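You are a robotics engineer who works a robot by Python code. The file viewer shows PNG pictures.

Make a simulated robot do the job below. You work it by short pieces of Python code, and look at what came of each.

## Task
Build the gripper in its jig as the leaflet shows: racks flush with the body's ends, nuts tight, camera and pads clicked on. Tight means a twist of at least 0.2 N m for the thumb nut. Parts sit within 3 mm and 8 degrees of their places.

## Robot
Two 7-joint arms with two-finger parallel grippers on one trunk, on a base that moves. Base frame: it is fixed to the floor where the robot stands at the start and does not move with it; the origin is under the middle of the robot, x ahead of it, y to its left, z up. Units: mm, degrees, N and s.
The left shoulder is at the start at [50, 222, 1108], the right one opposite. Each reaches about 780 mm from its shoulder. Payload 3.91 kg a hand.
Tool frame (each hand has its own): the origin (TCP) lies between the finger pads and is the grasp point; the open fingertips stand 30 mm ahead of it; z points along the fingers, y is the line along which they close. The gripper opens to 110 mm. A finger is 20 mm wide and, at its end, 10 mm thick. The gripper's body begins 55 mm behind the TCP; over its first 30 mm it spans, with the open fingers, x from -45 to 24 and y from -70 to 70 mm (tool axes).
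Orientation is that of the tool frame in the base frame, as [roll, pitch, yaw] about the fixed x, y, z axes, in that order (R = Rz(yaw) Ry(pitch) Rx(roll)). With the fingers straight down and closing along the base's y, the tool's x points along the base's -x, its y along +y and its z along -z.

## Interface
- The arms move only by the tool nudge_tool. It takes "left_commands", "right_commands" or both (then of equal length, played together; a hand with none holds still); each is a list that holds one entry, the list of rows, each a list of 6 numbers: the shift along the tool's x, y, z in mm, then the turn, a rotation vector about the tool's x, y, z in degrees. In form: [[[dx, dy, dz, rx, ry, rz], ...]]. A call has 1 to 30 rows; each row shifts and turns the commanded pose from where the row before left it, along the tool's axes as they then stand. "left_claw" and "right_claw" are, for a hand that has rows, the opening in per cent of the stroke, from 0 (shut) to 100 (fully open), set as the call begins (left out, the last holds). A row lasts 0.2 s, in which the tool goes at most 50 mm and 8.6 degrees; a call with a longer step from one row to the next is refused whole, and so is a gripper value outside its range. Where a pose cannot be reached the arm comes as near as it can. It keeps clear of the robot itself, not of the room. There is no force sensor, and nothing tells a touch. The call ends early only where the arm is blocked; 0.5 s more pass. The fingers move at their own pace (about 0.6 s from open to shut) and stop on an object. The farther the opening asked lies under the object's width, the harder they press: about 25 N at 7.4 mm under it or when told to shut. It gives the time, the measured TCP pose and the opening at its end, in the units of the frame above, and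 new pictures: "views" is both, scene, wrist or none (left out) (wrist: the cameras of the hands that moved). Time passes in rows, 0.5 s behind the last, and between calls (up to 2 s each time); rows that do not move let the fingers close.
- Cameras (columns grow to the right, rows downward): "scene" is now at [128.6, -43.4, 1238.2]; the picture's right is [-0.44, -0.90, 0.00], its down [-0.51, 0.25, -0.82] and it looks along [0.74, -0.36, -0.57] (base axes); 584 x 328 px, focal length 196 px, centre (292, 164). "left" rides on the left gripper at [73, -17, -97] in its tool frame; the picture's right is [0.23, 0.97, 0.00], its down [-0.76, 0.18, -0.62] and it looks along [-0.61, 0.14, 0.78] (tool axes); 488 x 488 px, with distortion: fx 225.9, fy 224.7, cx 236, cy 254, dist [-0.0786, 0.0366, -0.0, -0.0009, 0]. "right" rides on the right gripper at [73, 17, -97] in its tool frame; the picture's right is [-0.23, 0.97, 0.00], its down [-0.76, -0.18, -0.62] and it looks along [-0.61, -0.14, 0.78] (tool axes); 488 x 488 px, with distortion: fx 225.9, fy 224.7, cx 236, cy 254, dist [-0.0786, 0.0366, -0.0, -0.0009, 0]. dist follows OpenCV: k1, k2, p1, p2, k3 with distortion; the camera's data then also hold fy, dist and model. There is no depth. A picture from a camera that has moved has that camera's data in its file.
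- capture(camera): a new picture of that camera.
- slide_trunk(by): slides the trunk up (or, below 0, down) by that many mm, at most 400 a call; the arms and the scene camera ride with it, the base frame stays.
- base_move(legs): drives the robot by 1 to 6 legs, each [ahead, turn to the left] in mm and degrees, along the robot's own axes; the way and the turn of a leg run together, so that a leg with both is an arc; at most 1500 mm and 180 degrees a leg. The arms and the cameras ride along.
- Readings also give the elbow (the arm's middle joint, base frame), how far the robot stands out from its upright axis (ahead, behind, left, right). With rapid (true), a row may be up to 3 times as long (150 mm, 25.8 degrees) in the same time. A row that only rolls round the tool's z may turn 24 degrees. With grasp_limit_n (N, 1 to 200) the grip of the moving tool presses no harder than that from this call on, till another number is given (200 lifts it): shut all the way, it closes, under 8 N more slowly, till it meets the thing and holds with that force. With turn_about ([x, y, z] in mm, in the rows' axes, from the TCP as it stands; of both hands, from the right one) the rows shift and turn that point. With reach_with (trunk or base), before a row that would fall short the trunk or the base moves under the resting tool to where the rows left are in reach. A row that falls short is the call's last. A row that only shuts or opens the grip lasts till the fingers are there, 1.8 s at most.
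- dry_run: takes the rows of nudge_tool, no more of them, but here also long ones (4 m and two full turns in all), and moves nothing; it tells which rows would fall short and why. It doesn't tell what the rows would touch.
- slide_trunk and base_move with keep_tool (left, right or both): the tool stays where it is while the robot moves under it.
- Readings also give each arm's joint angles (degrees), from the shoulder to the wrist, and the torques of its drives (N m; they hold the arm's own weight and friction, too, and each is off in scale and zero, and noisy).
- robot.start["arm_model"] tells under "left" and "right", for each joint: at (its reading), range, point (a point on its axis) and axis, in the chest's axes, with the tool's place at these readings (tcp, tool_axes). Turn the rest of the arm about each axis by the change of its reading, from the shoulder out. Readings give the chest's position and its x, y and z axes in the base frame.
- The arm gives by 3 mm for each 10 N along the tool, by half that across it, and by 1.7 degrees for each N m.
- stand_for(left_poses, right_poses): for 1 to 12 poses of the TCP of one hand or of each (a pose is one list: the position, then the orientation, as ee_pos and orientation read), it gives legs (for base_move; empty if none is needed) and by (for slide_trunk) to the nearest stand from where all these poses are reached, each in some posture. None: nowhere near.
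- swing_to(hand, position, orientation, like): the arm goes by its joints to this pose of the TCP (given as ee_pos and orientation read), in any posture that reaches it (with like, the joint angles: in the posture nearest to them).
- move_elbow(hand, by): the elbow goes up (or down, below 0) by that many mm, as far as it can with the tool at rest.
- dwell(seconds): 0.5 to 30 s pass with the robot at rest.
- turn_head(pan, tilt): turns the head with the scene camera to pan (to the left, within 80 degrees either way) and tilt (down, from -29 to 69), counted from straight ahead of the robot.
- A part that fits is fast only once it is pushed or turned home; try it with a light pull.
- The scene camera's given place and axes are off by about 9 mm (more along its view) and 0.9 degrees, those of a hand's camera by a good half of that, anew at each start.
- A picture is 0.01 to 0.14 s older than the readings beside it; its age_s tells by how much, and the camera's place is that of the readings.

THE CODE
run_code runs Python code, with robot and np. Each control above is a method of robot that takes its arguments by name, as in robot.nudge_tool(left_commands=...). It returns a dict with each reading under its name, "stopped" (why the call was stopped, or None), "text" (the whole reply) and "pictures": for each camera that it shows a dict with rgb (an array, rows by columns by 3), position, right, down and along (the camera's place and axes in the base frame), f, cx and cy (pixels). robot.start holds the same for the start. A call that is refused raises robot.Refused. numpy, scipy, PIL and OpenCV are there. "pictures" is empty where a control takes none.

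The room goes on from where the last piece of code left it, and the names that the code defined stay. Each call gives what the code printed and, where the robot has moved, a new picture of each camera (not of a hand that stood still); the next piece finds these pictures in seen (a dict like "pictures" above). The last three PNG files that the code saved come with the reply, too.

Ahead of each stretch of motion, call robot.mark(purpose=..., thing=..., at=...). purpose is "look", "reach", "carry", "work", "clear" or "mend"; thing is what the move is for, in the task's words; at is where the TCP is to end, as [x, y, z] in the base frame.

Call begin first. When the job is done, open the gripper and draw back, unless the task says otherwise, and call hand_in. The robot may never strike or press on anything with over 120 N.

Request:
begin()

```text
The code runs in /workdir/runs/start0.
time_s: 0.0
left_ee_pos: [402.6, -16.6, 1203.6]
left_orientation: [-180.0, -0.1, 180.0]
left_finger_gap: 110.0
left_joint angles: [121.7, 3.7, -77.9, 65.7, 115.4, -114.2, 70.9]
left_joint torques: [12.07, 1.55, 4.3, -2.04, 0.05, 0.0, 0.14]
left_elbow: [297.5, 225.5, 1267.4]
right_ee_pos: [289.9, -316.8, 1134.3]
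right_orientation: [180.0, 0.1, 179.9]
right_finger_gap: 110.0
right_joint angles: [-0.3, 116.0, 32.9, 118.0, -50.9, 102.8, -139.5]
right_joint torques: [4.71, 11.25, 3.55, -2.79, 0.02, -0.05, -0.03]
right_elbow: [69.2, -482.9, 1245.2]
trunk travel left (down, up): [-350.0, 132.0]
robot x, y, heading: [-0.0, -1.0, 0.0]
stands out: [448.0, 293.0, 293.0, 558.0]
chest position: [-0.2, -1.0, 1109.2]
chest axes: [[1.0, 0.0, 0.0], [0.0, 1.0, 0.0], [0.0, 0.0, 1.0]]
head pan, tilt: [-26.1, 34.9]
at 0 s; pictures: scene, right, left
```

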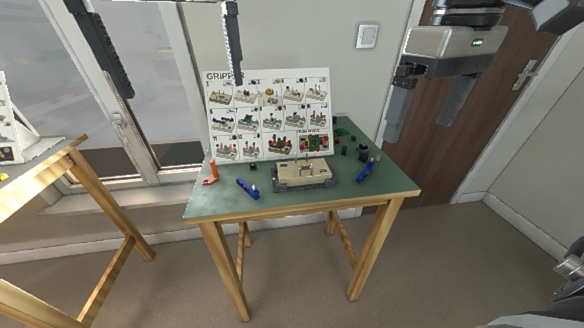

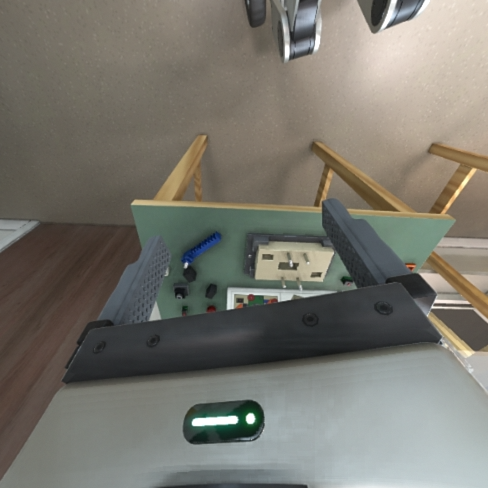

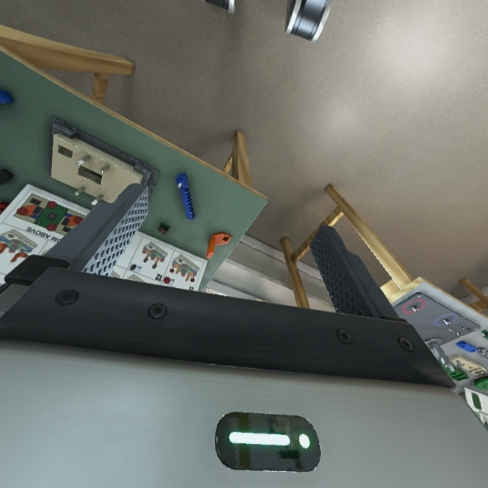

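```python
from PIL import Image
import cv2, json
s=robot.start
for k,v in s.items():
    if k!='pictures': print(k, v if k!='text' else '')
for k,p in s['pictures'].items():
    print(k,{a:b for a,b in p.items() if a!='rgb'})
def crop(p,x0,y0,x1,y1,sc,name):
    im=p['rgb'] if isinstance(p,dict) else p
    c=im[y0:y1,x0:x1]
    c=cv2.resize(c,None,fx=sc,fy=sc,interpolation=cv2.INTER_CUBIC)
    Image.fromarray(c).save(name)
P=s['pictures']
crop(P['scene'],170,55,430,235,5,'a.png')
crop(P['right'],130,190,460,330,4,'b.png')
crop(P['left'],0,90,280,310,4,'c.png')
```

```text
stopped None
text 
time_s 0.0
left_ee_pos [402.6, -16.6, 1203.6]
left_orientation [-180.0, -0.1, 180.0]
left_finger_gap 110.0
left_joint angles [121.7, 3.7, -77.9, 65.7, 115.4, -114.2, 70.9]
left_joint torques [12.07, 1.55, 4.3, -2.04, 0.05, 0.0, 0.14]
left_elbow [297.5, 225.5, 1267.4]
right_ee_pos [289.9, -316.8, 1134.3]
right_orientation [180.0, 0.1, 179.9]
right_finger_gap 110.0
right_joint angles [-0.3, 116.0, 32.9, 118.0, -50.9, 102.8, -139.5]
right_joint torques [4.71, 11.25, 3.55, -2.79, 0.02, -0.05, -0.03]
right_elbow [69.2, -482.9, 1245.2]
trunk travel left (down, up) [-350.0, 132.0]
robot x, y, heading [-0.0, -1.0, 0.0]
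stands out [448.0, 293.0, 293.0, 558.0]
chest position [-0.2, -1.0, 1109.2]
chest axes [[1.0, 0.0, 0.0], [0.0, 1.0, 0.0], [0.0, 0.0, 1.0]]
head pan, tilt [-26.1, 34.9]
arm_model {'left': {'at': [121.74, 3.7, -77.87, 65.65, 115.38, -114.16, 70.95], 'range': [[-66.0, 170.0], [-23.0, 147.0], [-147.0, 147.0], [2.0, 144.0], [-164.0, 164.0], [-115.0, 115.0], [-172.0, 172.0]], 'point': [[50.0, 157.8, 0.0], [50.0, 222.2, 0.0], [125.8, 228.0, 46.9], [301.4, 222.0, 160.5], [344.8, 151.7, 206.0], [403.2, -17.2, 286.2], [403.2, -17.2, 231.2]], 'axis': [[0.0, -1.0, 0.0], [-0.526, 0.0, 0.8505], [-0.8487, -0.0646, -0.5249], [0.5258, -0.2097, -0.8243], [-0.2981, 0.8622, -0.4095], [-0.9451, -0.3267, 0.0001], [0.0, 0.0002, 1.0]], 'slides': [False, False, False, False, False, False, False], 'tcp': [403.2, -17.2, 96.2], 'tool_axes': [[-1.0, -0.0003, 0.0], [-0.0003, 1.0, -0.0002], [0.0, -0.0002, -1.0]]}, 'right': {'at': [-0.26, 116.02, 32.92, 118.04, -50.9, 102.77, -139.45], 'range': [[-66.0, 170.0], [-23.0, 147.0], [-147.0, 147.0], [2.0, 144.0], [-164.0, 164.0], [-115.0, 115.0], [-172.0, 172.0]], 'point': [[50.0, -157.8, 0.0], [50.0, -222.2, 0.0], [50.2, -302.5, 39.2], [67.4, -484.9, 140.2], [143.7, -440.2, 173.0], [289.0, -316.3, 216.3], [289.1, -316.2, 161.3]], 'axis': [[0.0, -1.0, 0.0], [-1.0, 0.0, 0.0045], [0.002, -0.8986, 0.4387], [-0.5401, 0.3682, 0.7568], [0.7419, 0.6329, 0.2215], [-0.649, 0.7608, 0.0], [0.0004, 0.0003, -1.0]], 'slides': [False, False, False, False, False, False, False], 'tcp': [289.1, -316.2, 26.3], 'tool_axes': [[-1.0, 0.0014, -0.0004], [0.0014, 1.0, 0.0003], [0.0004, 0.0003, -1.0]]}}
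scene {'position': array([ 128.6,  -43.4, 1238.2]), 'right': array([-0.4396, -0.8982,  0.    ]), 'down': array([-0.5142,  0.2517, -0.8199]), 'along': array([ 0.7364, -0.3605, -0.5725]), 'f': 196.5, 'cx': 292.0, 'cy': 164.0, 'age_s': 0.024}
right {'position': array([ 216.5, -298.1, 1232.4]), 'right': array([ 2.294e-01,  9.733e-01, -7.000e-04]), 'down': array([ 0.7612, -0.179 ,  0.6233]), 'along': array([ 0.6065, -0.1436, -0.782 ]), 'f': 225.9, 'cx': 236.0, 'cy': 254.0, 'fy': 224.7, 'dist': array([-0.0786,  0.0366, -0.    , -0.0009,  0.    ]), 'model': 'radial', 'age_s': 0.02}
left {'position': array([ 328.8,  -32.7, 1299.9]), 'right': array([-2.266e-01,  9.740e-01,  3.000e-04]), 'down': array([0.7615, 0.177 , 0.6235]), 'along': array([ 0.6072,  0.1415, -0.7818]), 'f': 225.9, 'cx': 236.0, 'cy': 254.0, 'fy': 224.7, 'dist': array([-0.0786,  0.0366, -0.    , -0.0009,  0.    ]), 'model': 'radial', 'age_s': 0.044}
at 0 s; pictures: a.png, b.png, c.png
```

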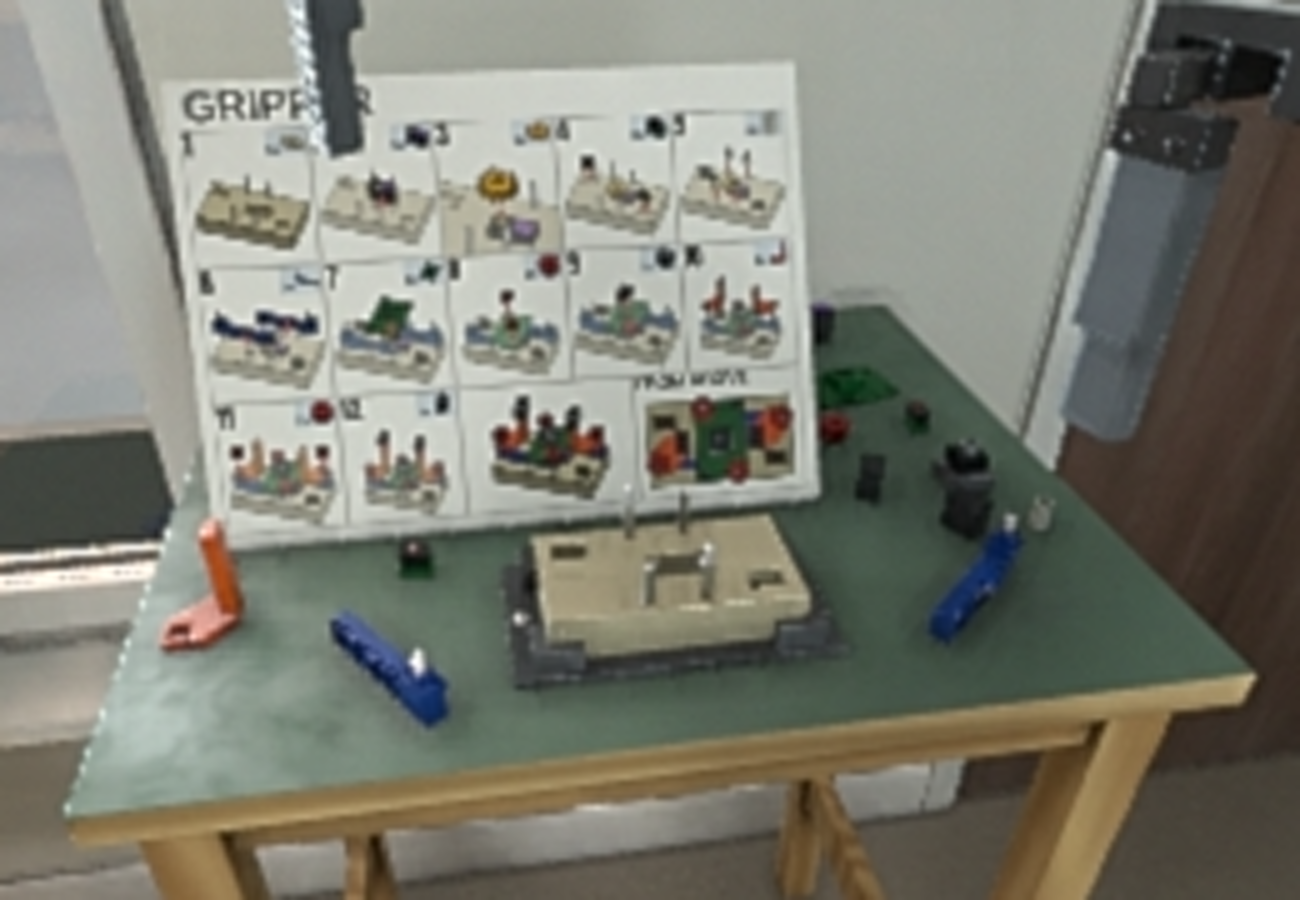

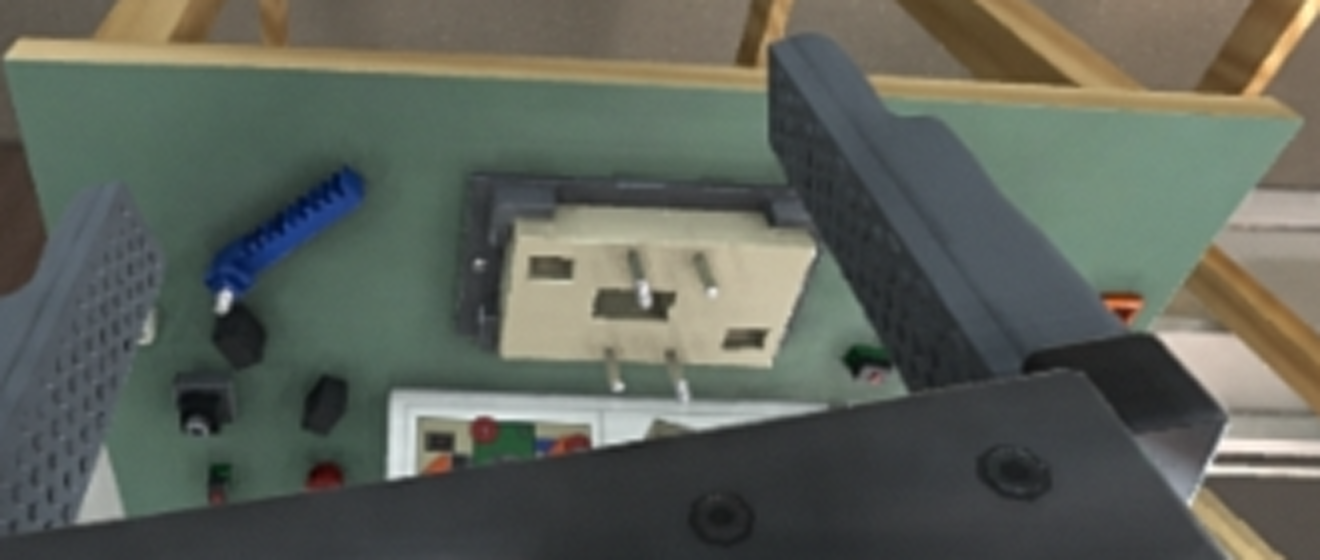

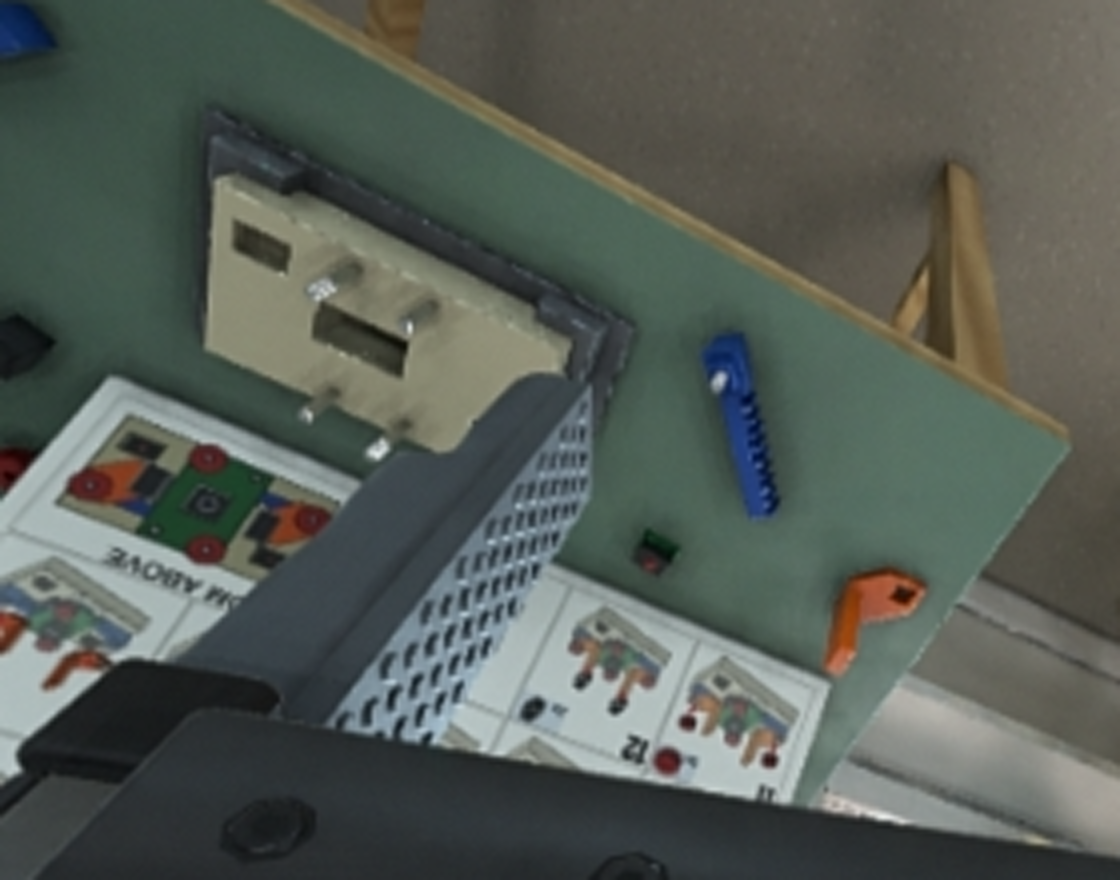

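```python
from scipy.spatial.transform import Rotation as Rot
from scipy.optimize import least_squares
np.set_printoptions(precision=1,suppress=True,linewidth=150)
def Kd(p):
    K=np.array([[p['f'],0,p['cx']],[0,p.get('fy',p['f']),p['cy']],[0,0,1.]])
    return K,np.array(p.get('dist',np.zeros(5)),float)
def camR(p):
    M=np.stack([p['right'],p['down'],p['along']],1).astype(float)
    u,_,vt=np.linalg.svd(M); return u@vt
def ray(p,uv):
    K,d=Kd(p)
    x=cv2.undistortPointsIter(np.array(uv,float).reshape(-1,1,2),K,d,None,None,(cv2.TERM_CRITERIA_COUNT|cv2.TERM_CRITERIA_EPS,50,1e-9)).reshape(-1,2)
    v=np.c_[x,np.ones(len(x))]@camR(p).T
    v/=np.linalg.norm(v,axis=1,keepdims=True)
    return v[0] if np.ndim(uv)==1 else v
def proj(p,X):
    K,d=Kd(p); X=np.array(X,float)
    c=(X.reshape(-1,3)-p['position'])@camR(p)
    uv,_=cv2.projectPoints(c.reshape(-1,1,3),np.zeros(3),np.zeros(3),K,d)
    uv=uv.reshape(-1,2)
    return uv[0] if X.ndim==1 else uv
def onz(p,uv,z):
    v=ray(p,uv); o=np.array(p['position'],float)
    t=(z-o[2])/v[...,2]
    return o+(v*t[...,None] if np.ndim(t) else v*t)
def tri(obs):
    A=np.zeros((3,3));b=np.zeros(3)
    for p,uv in obs:
        v=ray(p,uv);M=np.eye(3)-np.outer(v,v);A+=M;b+=M@p['position']
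    X=np.linalg.solve(A,b)
    return X,[np.round(proj(p,X)-uv,1) for p,uv in obs]
P0=P
S,R,L=P['scene'],P['right'],P['left']
fs=lambda x,y:(170+x/5,55+y/5)
fr=lambda x,y:(130+x/4,190+y/4)
fl=lambda x,y:(x/4,90+y/4)
print('table FL',tri([(S,fs(67,818)),(R,fr(1302,120)),(L,fl(1068,450))]))
print('table FR',tri([(S,fs(1255,675)),(R,fr(7,60))]))
print('body FR',tri([(S,fs(812,590)),(R,fr(515,228)),(L,fl(215,190))]))
print('body BR',tri([(S,fs(770,515)),(R,fr(503,358)),(L,fl(205,345))]))
print('body BL',tri([(S,fs(528,537)),(R,fr(773,367))]))
print('body FL',tri([(S,fs(548,620)),(R,fr(815,245))]))
print('leaf BR',tri([(S,fs(820,497)),(R,fr(390,392)),(L,fl(110,376))]))
print('leaf BL',tri([(S,fs(222,548)),(L,fl(830,682))]))
print('orange top',tri([(S,fs(212,525)),(L,fl(838,665))]))
for n,uv in dict(BR=(880,305),FR=(1255,675),FL=(67,818)).items(): print(n,onz(S,fs(*uv),780))
```

```text
table FL (array([514. ,  63.5, 870. ]), [array([-5.8,  1.7]), array([0.7, 0.6]), array([-5.9, -1.7])])
table FR (array([ 328.7, -504.7,  895.5]), [array([-3.2, -2.1]), array([-3.3, -4.5])])
body FR (array([ 461.2, -315.1,  909.9]), [array([-4.2,  2. ]), array([-0.4,  0.5]), array([-9.4, -3.5])])
body BR (array([ 530.4, -333.5,  915. ]), [array([-3.8,  1.1]), array([-0.5, -1.5]), array([-8.4, -1.4])])
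body BL (array([ 563.4, -203.9,  922.7]), [array([-0.1, -0.3]), array([-0.2, -0.4])])
body FL (array([ 491. , -185.5,  921.2]), [array([-0.1, -0.1]), array([-0.1, -0.2])])
leaf BR (array([ 571.2, -403.3,  886.4]), [array([-3.5,  0.7]), array([-0.9, -1.2]), array([-7.5, -1.6])])
leaf BL (array([679.2, -33.3, 891.2]), [array([-4.6,  0.7]), array([-5.4, -1.5])])
orange top (array([623.1, -31.9, 942.4]), [array([-4.9,  0.7]), array([-6. , -1.6])])
BR [1041.  -866.7  780. ]
FR [ 384.1 -660.3  780. ]
FL [607.5  74.5 780. ]
at 0 s; pictures: none, as the robot has not moved
```

```python
for z in (880,890,900):
    print('z',z)
    for n,uv in dict(BR=(880,305),FR=(1255,675),FL=(67,818),purple=(820,335),board=(855,385),nut=(835,432),sw=(917,425),rackR=(975,600),rackL=(390,680),fing=(200,630),leafBR=(820,497),leafBL=(222,548)).items(): print('  ',n,onz(S,fs(*uv),z))
    print('  R',onz(R,fr(1302,120),z),onz(R,fr(7,60),z),onz(R,fr(390,392),z),' L',onz(L,fl(1068,450),z),onz(L,fl(110,376),z),onz(L,fl(830,682),z))
crop(S,0,0,584,328,2.5,'a.png')
crop(S,200,60,340,170,9,'b.png')
```

```text
z 880
   BR [ 841.9 -687.   880. ]
   FR [ 328.4 -525.6  880. ]
   FL [503.   48.7 880. ]
   purple [ 807. -590.  880.]
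   board [ 708.4 -553.7  880. ]
   nut [ 649.1 -489.2  880. ]
   sw [ 630.5 -552.9  880. ]
   rackR [ 443.9 -437.3  880. ]
   rackL [ 528.1 -108.6  880. ]
   fing [615.9 -23.3 880. ]
   leafBR [ 577.7 -423.3  880. ]
   leafBL [694.5 -46.5 880. ]
  R [504.2  51.8 880. ] [ 342.8 -512.9  880. ] [ 582.1 -404.4  880. ]  L [510.5  74.  880. ] [ 575.2 -396.   880. ] [690.5 -19.7 880. ]
z 890
   BR [ 822. -669.  890.]
   FR [ 322.8 -512.2  890. ]
   FL [492.5  46.2 890. ]
   purple [ 788.1 -574.8  890. ]
   board [ 692.2 -539.5  890. ]
   nut [ 634.6 -476.7  890. ]
   sw [ 616.5 -538.7  890. ]
   rackR [ 435.1 -426.3  890. ]
   rackL [ 517.  -106.8  890. ]
   fing [602.3 -23.9 890. ]
   leafBR [ 565.2 -412.7  890. ]
   leafBL [678.7 -46.4 890. ]
  R [496.   41.8 890. ] [ 339.2 -506.8  890. ] [ 571.8 -401.4  890. ]  L [506.1  71.5 890. ] [ 569.3 -387.4  890. ] [681.9 -20.  890. ]
z 900
   BR [ 802.1 -651.1  900. ]
   FR [ 317.2 -498.7  900. ]
   FL [482.1  43.6 900. ]
   purple [ 769.1 -559.5  900. ]
   board [ 676.  -525.2  900. ]
   nut [ 620.  -464.3  900. ]
   sw [ 602.5 -524.4  900. ]
   rackR [ 426.3 -415.3  900. ]
   rackL [ 505.8 -105.   900. ]
   fing [588.7 -24.4 900. ]
   leafBR [ 552.6 -402.1  900. ]
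   leafBL [662.9 -46.3 900. ]
  R [487.8  31.9 900. ] [ 335.7 -500.7  900. ] [ 561.4 -398.4  900. ]  L [501.8  68.9 900. ] [ 563.5 -378.7  900. ] [673.3 -20.3 900. ]
at 0 s; pictures: a.png, b.png
```

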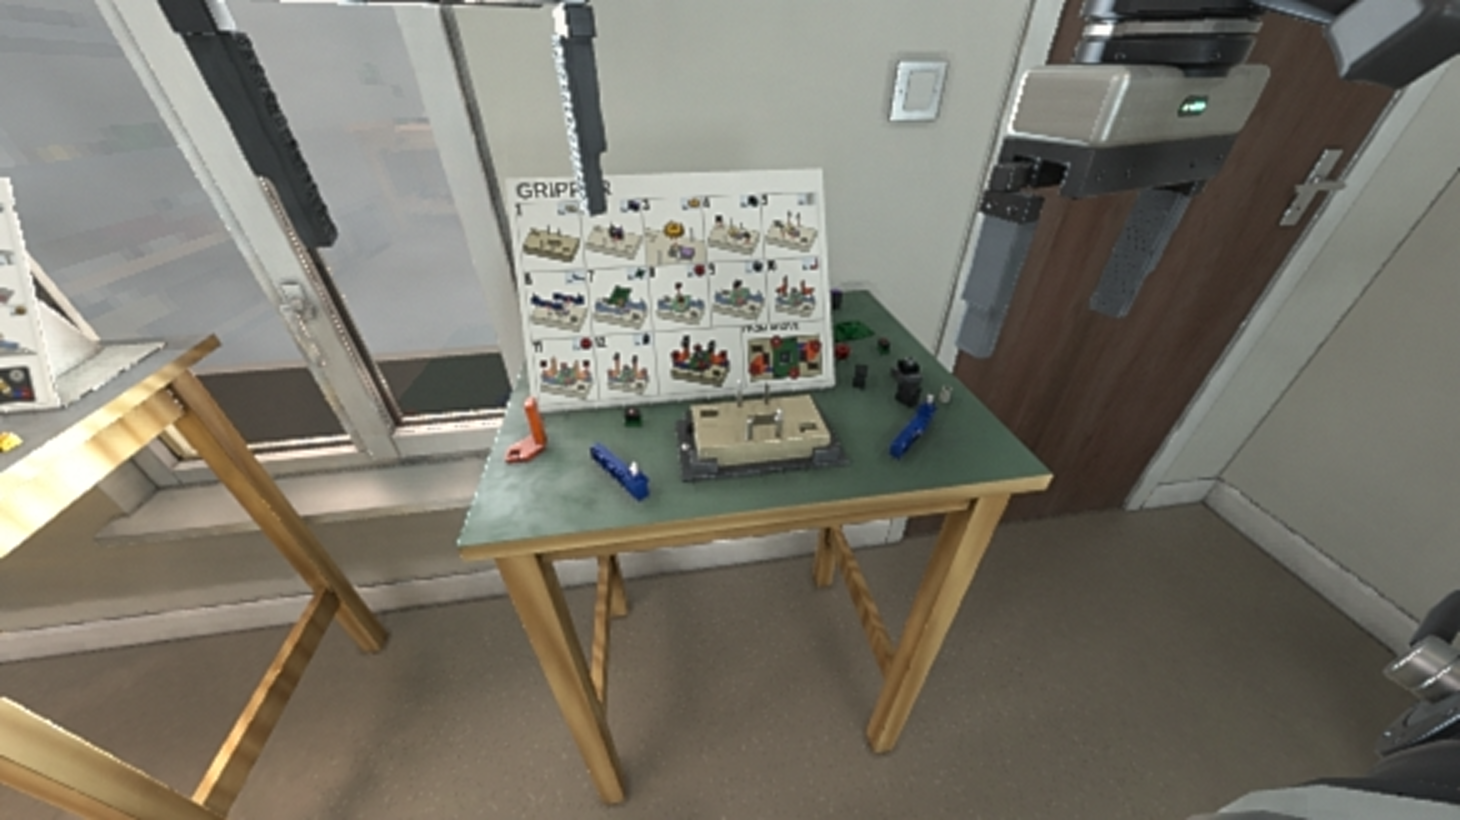

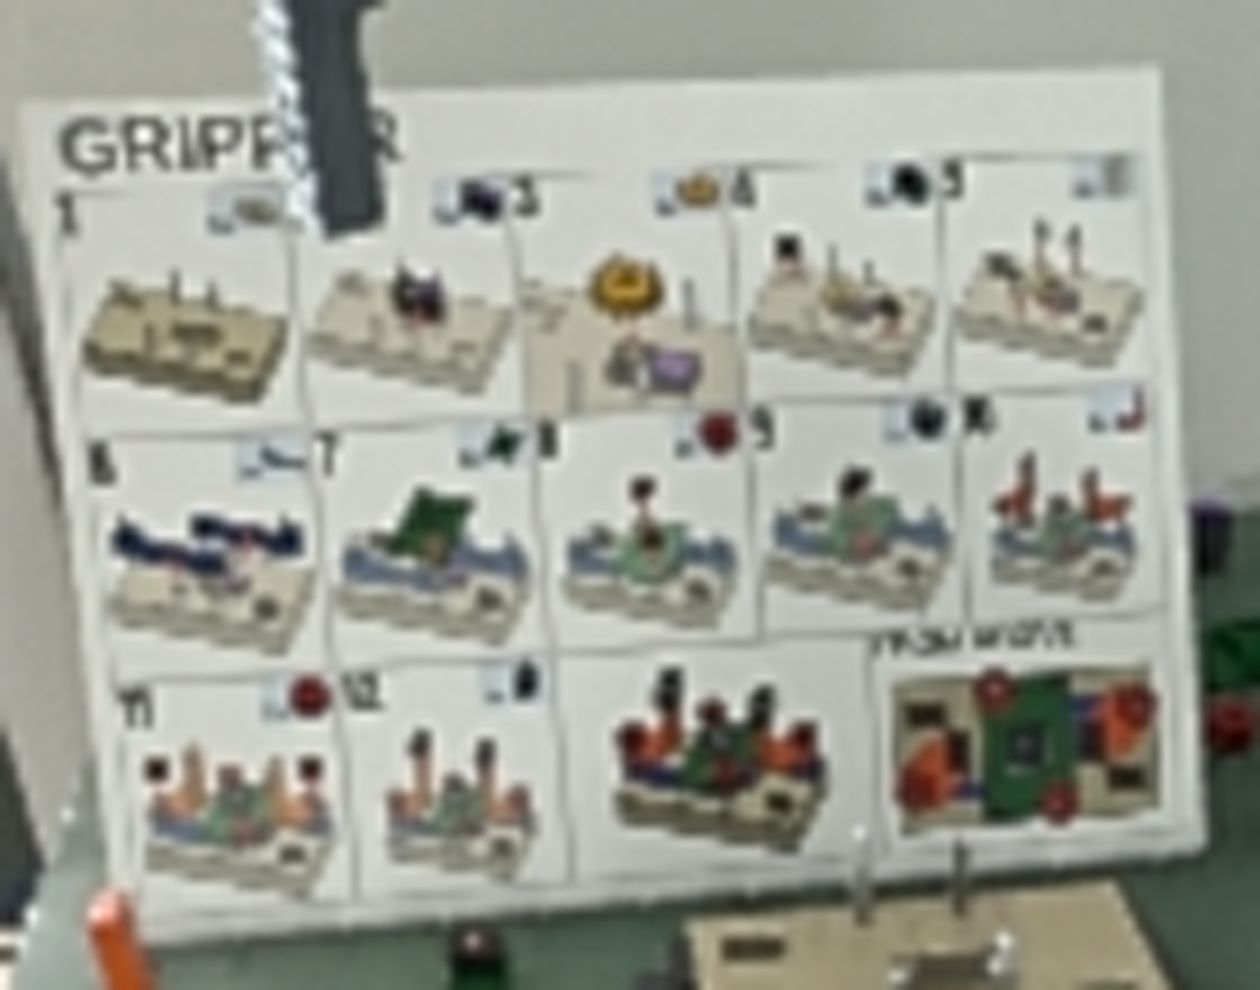

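```python
crop(R,170,0,488,200,4,'a.png'); crop(L,130,0,430,200,4,'b.png')
for z in (0,100,200):
    print(z,[onz(R,uv,z) for uv in [(257,25),(300,58),(378,32),(203,137),(318,143)]],[onz(L,uv,z) for uv in [(225,12),(307,40),(240,132),(130,66)]])
print([onz(S,(x/2.5,y/2.5),0) for x,y in [(610,803),(880,753),(825,586),(618,615),(378,652),(1135,510),(1215,500),(700,562),(1460,680)]])
```

```text
0 [array([  62.2, -176.7,    0. ]), array([199.7, -16.8,   0. ]), array([195.2, 288.6,   0. ]), array([ 402.3, -512.1,    0. ]), array([559.9,  50.1,   0. ])] [array([ 121.3, -125.2,    0. ]), array([120.1, 232.7,   0. ]), array([537.3,  37.9,   0. ]), array([ 381.2, -511.7,    0. ])]
100 [array([  74.7, -186.5,  100. ]), array([201. , -39.7, 100. ]), array([196.9, 241. , 100. ]), array([ 387.2, -494.7,  100. ]), array([532. ,  21.9, 100. ])] [array([ 137.2, -118.1,  100. ]), array([136.2, 212.3, 100. ]), array([521.2,  32.5, 100. ]), array([ 377.2, -474.9,  100. ])]
200 [array([  87.3, -196.4,  200. ]), array([202.4, -62.5, 200. ]), array([198.7, 193.4, 200. ]), array([ 372.1, -477.4,  200. ]), array([504.1,  -6.4, 200. ])] [array([ 153.2, -111. ,  200. ]), array([152.2, 191.8, 200. ]), array([505.2,  27.1, 200. ]), array([ 373.1, -438. ,  200. ])]
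[array([564.5,  17.4,   0. ]), array([ 391.5, -539.8,    0. ]), array([ 796.4, -678. ,    0. ]), array([ 970.7, -112. ,    0. ]), array([1140.7,  472.9,    0. ]), array([  579.6, -1801.3,     0. ]), array([  485.3, -2101.2,     0. ]), array([1034. , -384.7,    0. ]), array([ -112.8, -1927.5,     0. ])]
at 0 s; pictures: a.png, b.png
```

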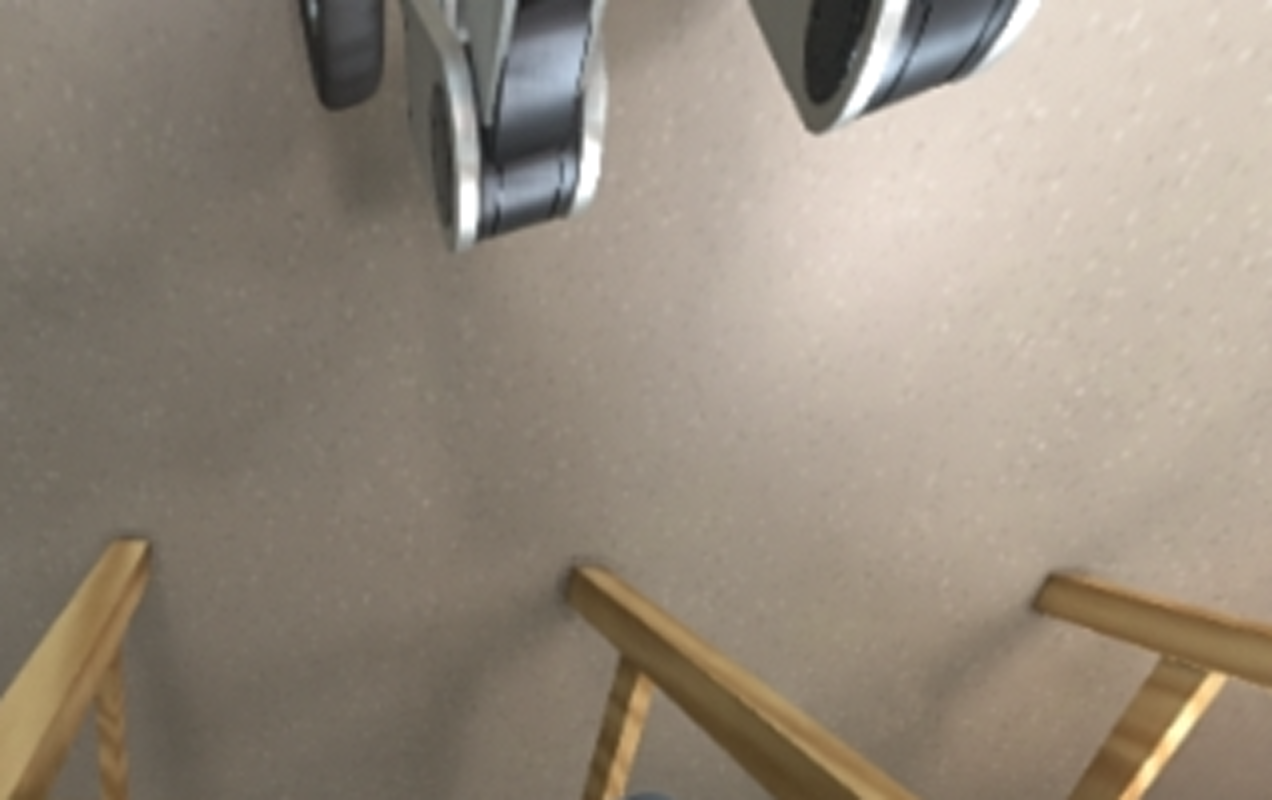

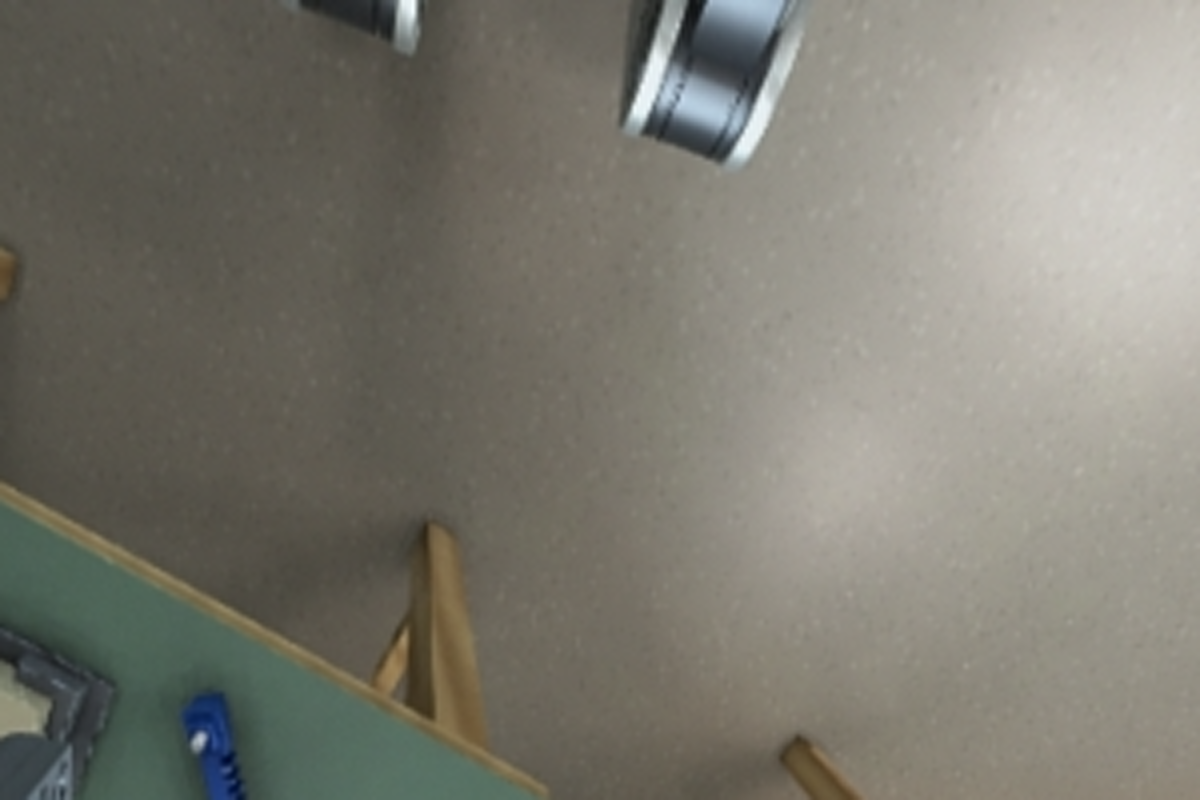

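```python
import pickle, os
TH=np.radians(-16.5); TO=np.array([415.,-230.,0])
RT=Rot.from_euler('z',TH).as_matrix()
def W(u,v=None,z=None):
    a=np.array(u,float) if v is None else np.array([u,v,z],float)
    return a@RT.T+TO
def T(X): return (np.array(X,float)-TO)@RT
def simlegs(legs,x=0,y=0,h=0):
    for a,t in legs:
        t=np.radians(t)
        if abs(t)<1e-6: x+=a*np.cos(h);y+=a*np.sin(h)
        else:
            r=a/t; x+=r*(np.sin(h+t)-np.sin(h)); y+=-r*(np.cos(h+t)-np.cos(h)); h+=t
    return x,y,np.degrees(h)
tg=W(-240,-50,0)
f=lambda q: np.array(simlegs([[50,q[0]],[q[1],0],[50,-16.5-q[0]]],0,-1))[:2]-tg[:2]
q=least_squares(f,[-55,170]).x
legs=[[50,float(q[0])],[float(q[1]),0],[50,float(-16.5-q[0])]]
print(tg,legs)
LOG=[]   # every picture with its readings
def keep(r,tag):
    global last
    last=r
    for k,p in r.get('pictures',{}).items():
        LOG.append(dict(tag=tag,cam=k,p=p,r={a:b for a,b in r.items() if a not in('pictures','text')}))
    return r
keep(robot.start,'start')
at=tg+Rot.from_euler('z',TH).apply([402,-16,1204])
robot.mark(purpose='look',thing='leaflet',at=[float(a) for a in at])
r=keep(robot.base_move(legs=legs),'base1')
print(r['text'])
```

```text
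[ 170.7 -209.8    0. ] [[50, -59.62824008879365], [179.56284691085077, 0], [50, 43.12824008879365]]
time_s: 6.4
left_ee_pos: [548.5, -347.4, 1204.1]
left_orientation: [180.0, -0.1, 162.5]
left_finger_gap: 110.0
left_joint angles: [121.7, 3.7, -77.8, 65.5, 115.3, -114.2, 70.9]
left_joint torques: [12.32, 1.53, 4.32, -2.15, -0.01, 0.04, 0.17]
left_elbow: [523.2, -88.3, 1268.7]
right_ee_pos: [348.8, -598.7, 1135.8]
right_orientation: [180.0, 0.0, 162.2]
right_finger_gap: 110.0
right_joint angles: [-0.2, 116.0, 32.9, 118.0, -50.9, 102.8, -139.5]
right_joint torques: [4.48, 11.09, 3.51, -2.84, 0.06, -0.08, -0.03]
right_elbow: [86.9, -692.2, 1249.0]
trunk travel left (down, up): [-350.0, 132.0]
robot x, y, heading: [167.6, -203.6, -17.4]
stands out: [449.0, 293.0, 293.0, 558.0]
chest position: [168.8, -209.4, 1108.0]
chest axes: [[0.9528, -0.3036, 0.0], [0.3036, 0.9528, 0.0001], [-0.0001, -0.0001, 1.0]]
head pan, tilt: [-26.1, 34.9]
at 6 s; pictures: scene, right, left
```

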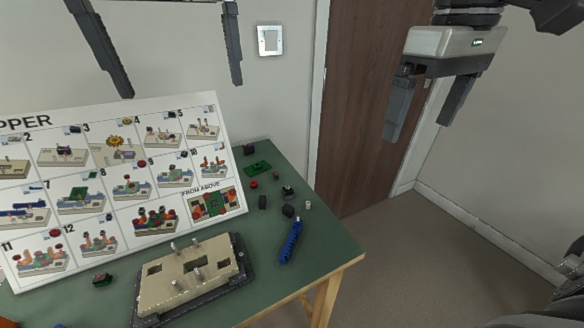

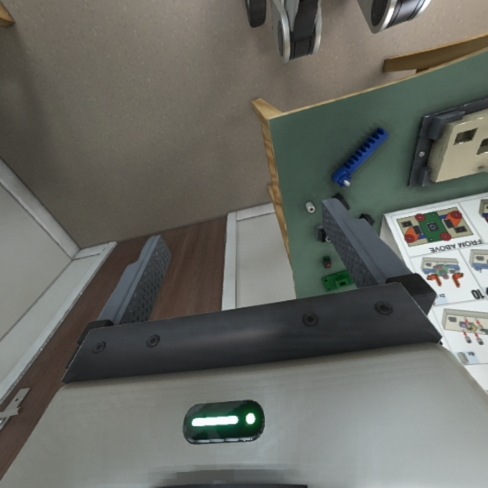

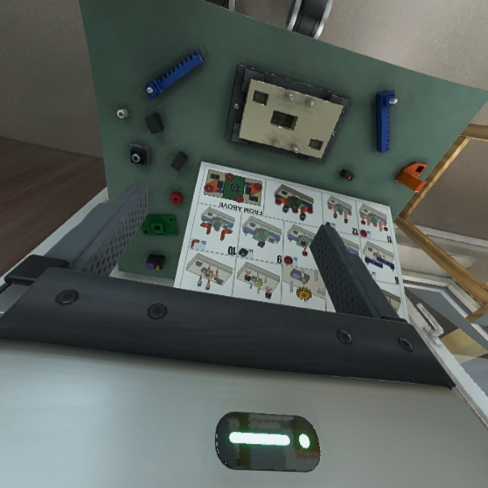

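```python
P1=seen
print({k:(v['position'],v['along']) for k,v in P1.items()})
def crop(p,x0,y0,x1,y1,sc,name,flip=False,gam=1.0):
    im=p['rgb'] if isinstance(p,dict) else p
    c=im[y0:y1,x0:x1]
    if gam!=1: c=(255*(c/255.)**gam).astype(np.uint8)
    c=cv2.resize(c,None,fx=sc,fy=sc,interpolation=cv2.INTER_CUBIC)
    if flip: c=c[::-1,::-1]
    Image.fromarray(np.ascontiguousarray(c)).save(name)
crop(P1['left'],90,30,450,330,4,'a.png',True)
crop(P1['scene'],0,85,330,328,4.5,'b.png')
crop(P1['right'],290,90,488,370,4.5,'c.png',True)
```

```text
{'scene': (array([ 278.9, -289. , 1238.2]), array([ 0.6, -0.6, -0.6])), 'right': (array([ 283.6, -557.5, 1232.2]), array([ 0.5, -0.3, -0.8])), 'left': (array([ 474.9, -340.9, 1299.8]), array([ 0.6, -0.1, -0.8]))}
at 6 s; pictures: a.png, b.png, c.png
```

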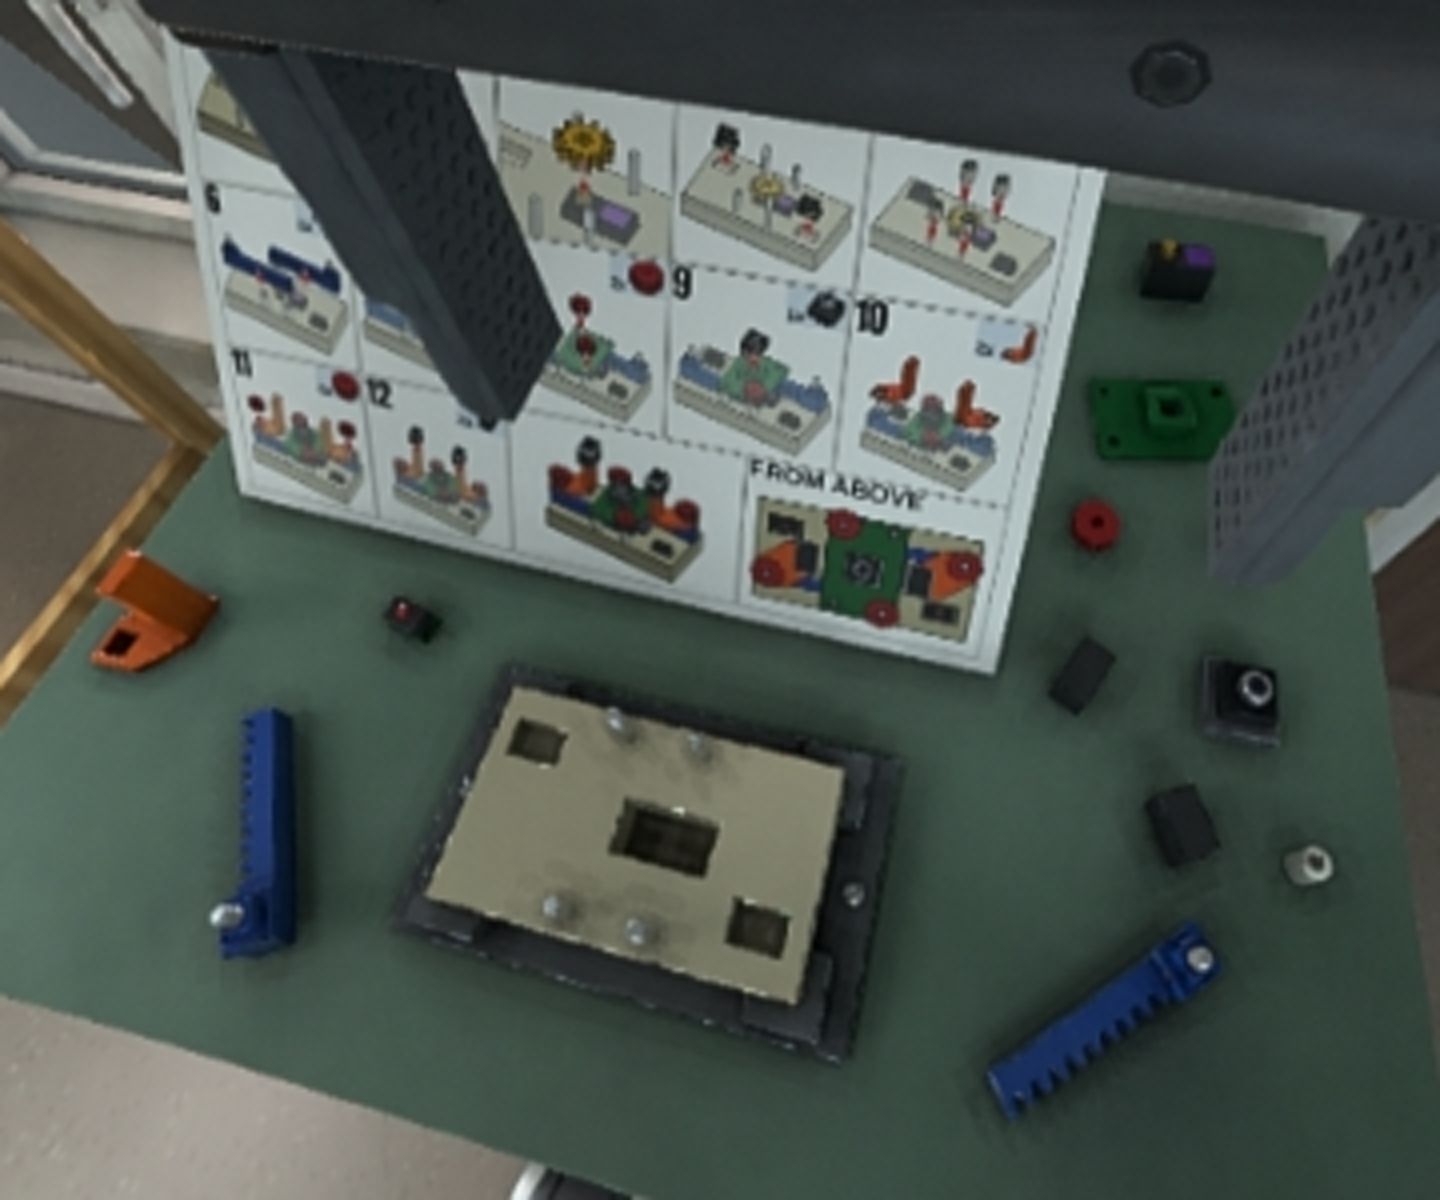

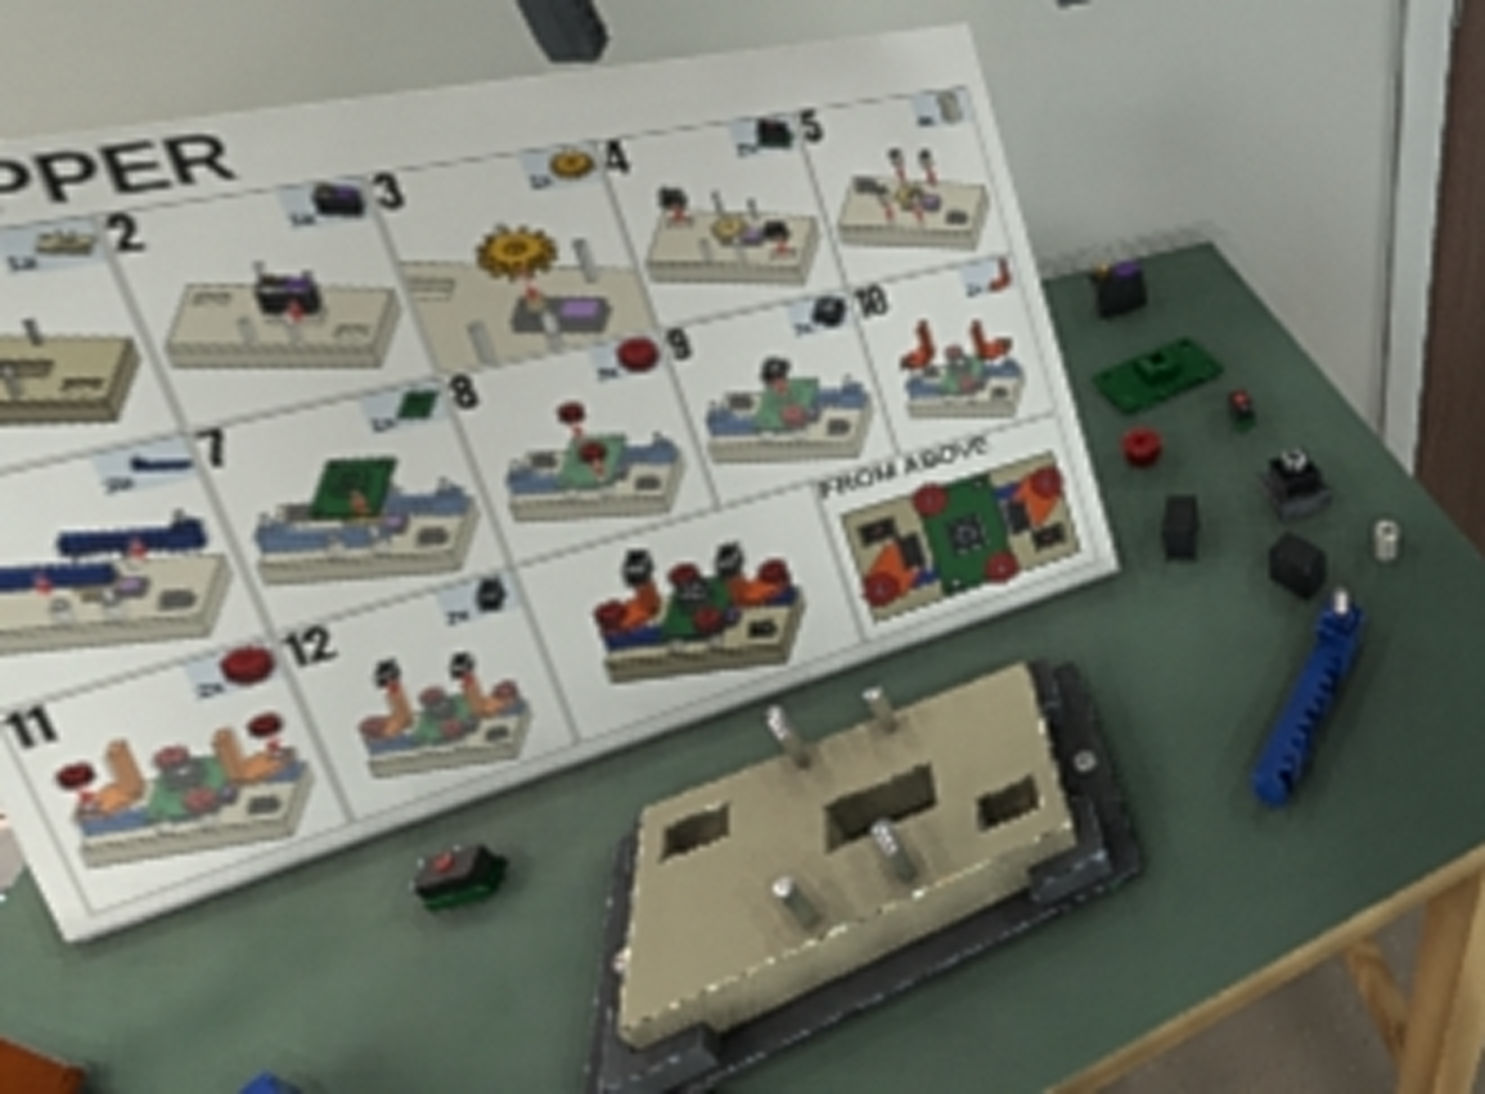

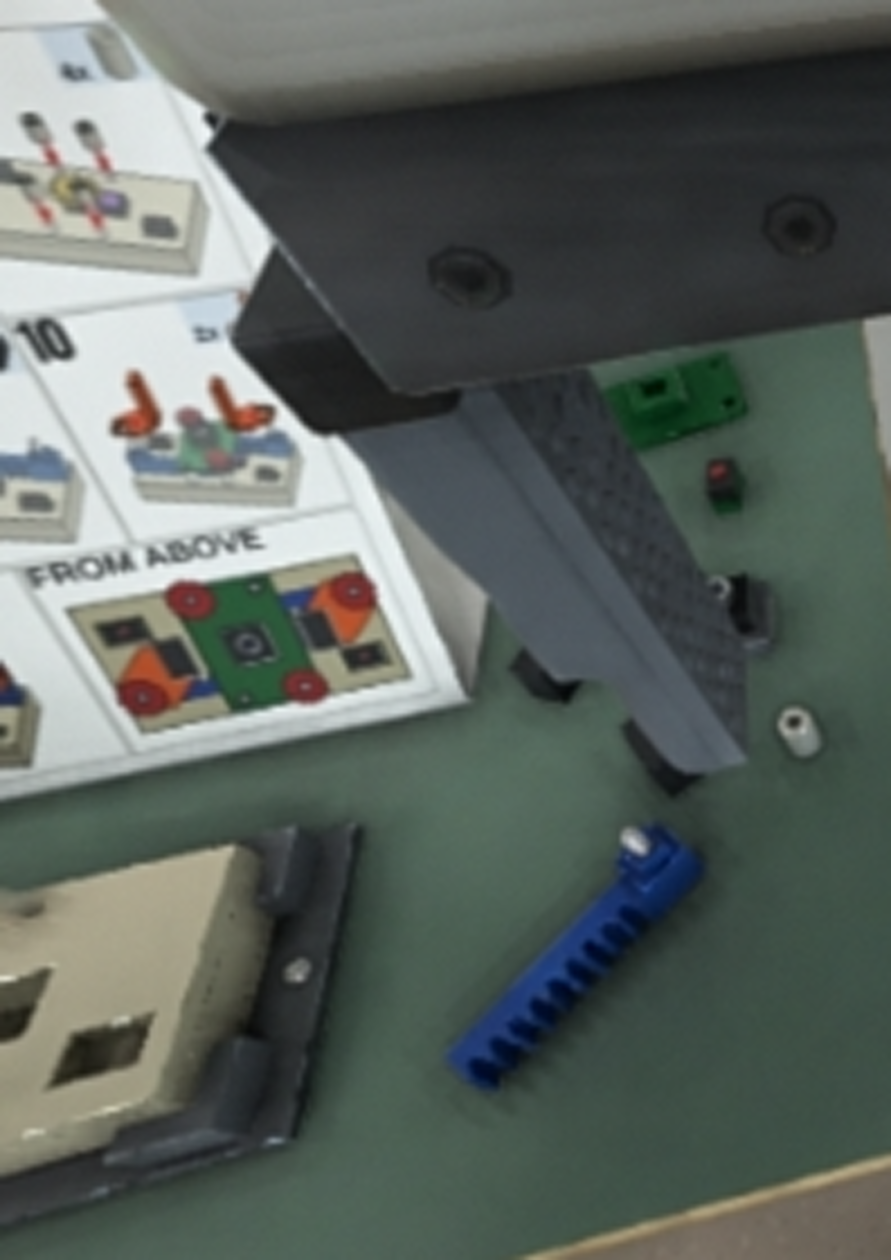

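```python
AM=robot.start['arm_model']
def FK(h,q,full=False):
    m=AM[h]; Rm=np.eye(3); t=np.zeros(3); pts=[]; axs=[]
    for i in range(7):
        a=np.array(m['axis'][i]); a=a/np.linalg.norm(a); p=np.array(m['point'][i])
        pts.append(Rm@p+t); axs.append(Rm@a)
        Ri=Rot.from_rotvec(a*np.radians(q[i]-m['at'][i])).as_matrix()
        t=t+Rm@(p-Ri@p); Rm=Rm@Ri
    A=np.array(m['tool_axes']).T; u,_,vt=np.linalg.svd(A); A=u@vt
    out=(Rm@np.array(m['tcp'])+t, Rm@A)
    return out+(np.array(pts),np.array(axs)) if full else out
def eul(o): return Rot.from_euler('xyz',o,degrees=True).as_matrix()
def toeul(Rm): return [float(a) for a in Rot.from_matrix(Rm).as_euler('xyz',degrees=True)]
def pose(h,r=None):
    r=r or last
    return np.array(r[h+'_ee_pos'],float),eul(r[h+'_orientation'])
def chest(r=None):
    r=r or last
    return np.array(r['chest position'],float),np.array(r['chest axes'],float).T
for h in('left','right'):
    c,C=chest(); p,Rm=FK(h,last[h+'_joint angles']); print(h,c+C@p,last[h+'_ee_pos'],toeul(C@Rm),last[h+'_orientation'])
S1,L1,R1=P1['scene'],P1['left'],P1['right']
s1=lambda x,y:(x/4.5,85+y/4.5)
l1=lambda x,y:(450-x/4-.5,330-y/4-.5)
r1=lambda x,y:(488-x/4.5-.5,370-y/4.5-.5)
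def tt(n,obs):
    X,e=tri(obs); print(n,T(X),[tuple(a) for a in e]); return X
tt('leaf TR',[(S,fs(795,62)),(S1,s1(970,25))])
tt('leaf BR',[(S,fs(820,497)),(S1,s1(1120,570)),(R,fr(390,392)),(R1,r1(470,702)),(L1,l1(995,673)),(L,fl(110,376))])
tt('leaf BL',[(S,fs(222,548)),(S1,s1(70,942)),(L1,l1(238,493)),(L,fl(830,682))])
tt('table BR',[(S,fs(880,305)),(S1,s1(1213,243)),(L1,l1(1325,238))])
tt('motor',[(S1,s1(1125,270)),(L1,l1(1197,257))])
tt('body BR',[(S,fs(770,515)),(R,fr(503,358)),(L,fl(205,345)),(S1,s1(1025,662)),(L1,l1(845,770)),(R1,r1(240,845))])
tt('body FR',[(S,fs(812,590)),(R,fr(515,228)),(L,fl(215,190)),(S1,s1(1075,822)),(L1,l1(800,1002)),(R1,r1(155,1095))])
print(T(last['chest position']))
print(np.round(np.array(last['left_joint angles']),2), last['left_ee_pos'])
```

```text
left [ 548.3 -348.2 1204.5] [548.5, -347.4, 1204.1] [-179.918471558763, -0.009369514144842602, 162.41298310011183] [180.0, -0.1, 162.5]
right [ 348.2 -598.6 1134.5] [348.8, -598.7, 1135.8] [179.95420330029134, 0.058673762139948404, 162.25669316842686] [180.0, 0.0, 162.2]
leaf TR [ 381.1 -151.7 1121.3] [(np.float64(0.3), np.float64(1.0)), (np.float64(-0.8), np.float64(-1.3))]
leaf BR [ 220.4 -134.   869.5] [(np.float64(-2.7), np.float64(1.3)), (np.float64(-6.5), np.float64(3.5)), (np.float64(-6.1), np.float64(-0.4)), (np.float64(1.2), np.float64(-1.3)), (np.float64(-2.8), np.float64(-1.8)), (np.float64(-7.6), np.float64(1.5))]
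leaf BL [229.7 270.7 864.5] [(np.float64(-3.2), np.float64(1.9)), (np.float64(-13.6), np.float64(6.4)), (np.float64(-4.3), np.float64(-0.7)), (np.float64(-6.9), np.float64(1.3))]
table BR [ 534.4 -317.5  879.7] [(np.float64(0.5), np.float64(0.4)), (np.float64(-3.2), np.float64(0.7)), (np.float64(-4.4), np.float64(-0.3))]
motor [ 471.1 -225.2  907.8] [(np.float64(-3.0), np.float64(1.0)), (np.float64(-4.8), np.float64(-0.6))]
body BR [161.  -76.7 897.3] [(np.float64(-3.0), np.float64(1.9)), (np.float64(-7.1), np.float64(-0.5)), (np.float64(-8.2), np.float64(2.5)), (np.float64(-7.8), np.float64(5.0)), (np.float64(-3.4), np.float64(-1.7)), (np.float64(3.2), np.float64(-1.9))]
body FR [ 82.2 -77.2 895.9] [(np.float64(-3.3), np.float64(2.6)), (np.float64(-6.5), np.float64(1.7)), (np.float64(-9.8), np.float64(0.0)), (np.float64(-9.5), np.float64(6.2)), (np.float64(-3.9), np.float64(-1.6)), (np.float64(2.2), np.float64(-3.4))]
[-241.9  -50.2 1108. ]
[ 121.7    3.7  -77.8   65.5  115.3 -114.2   70.9] [548.5, -347.4, 1204.1]
at 6 s; pictures: none, as the robot has not moved
```

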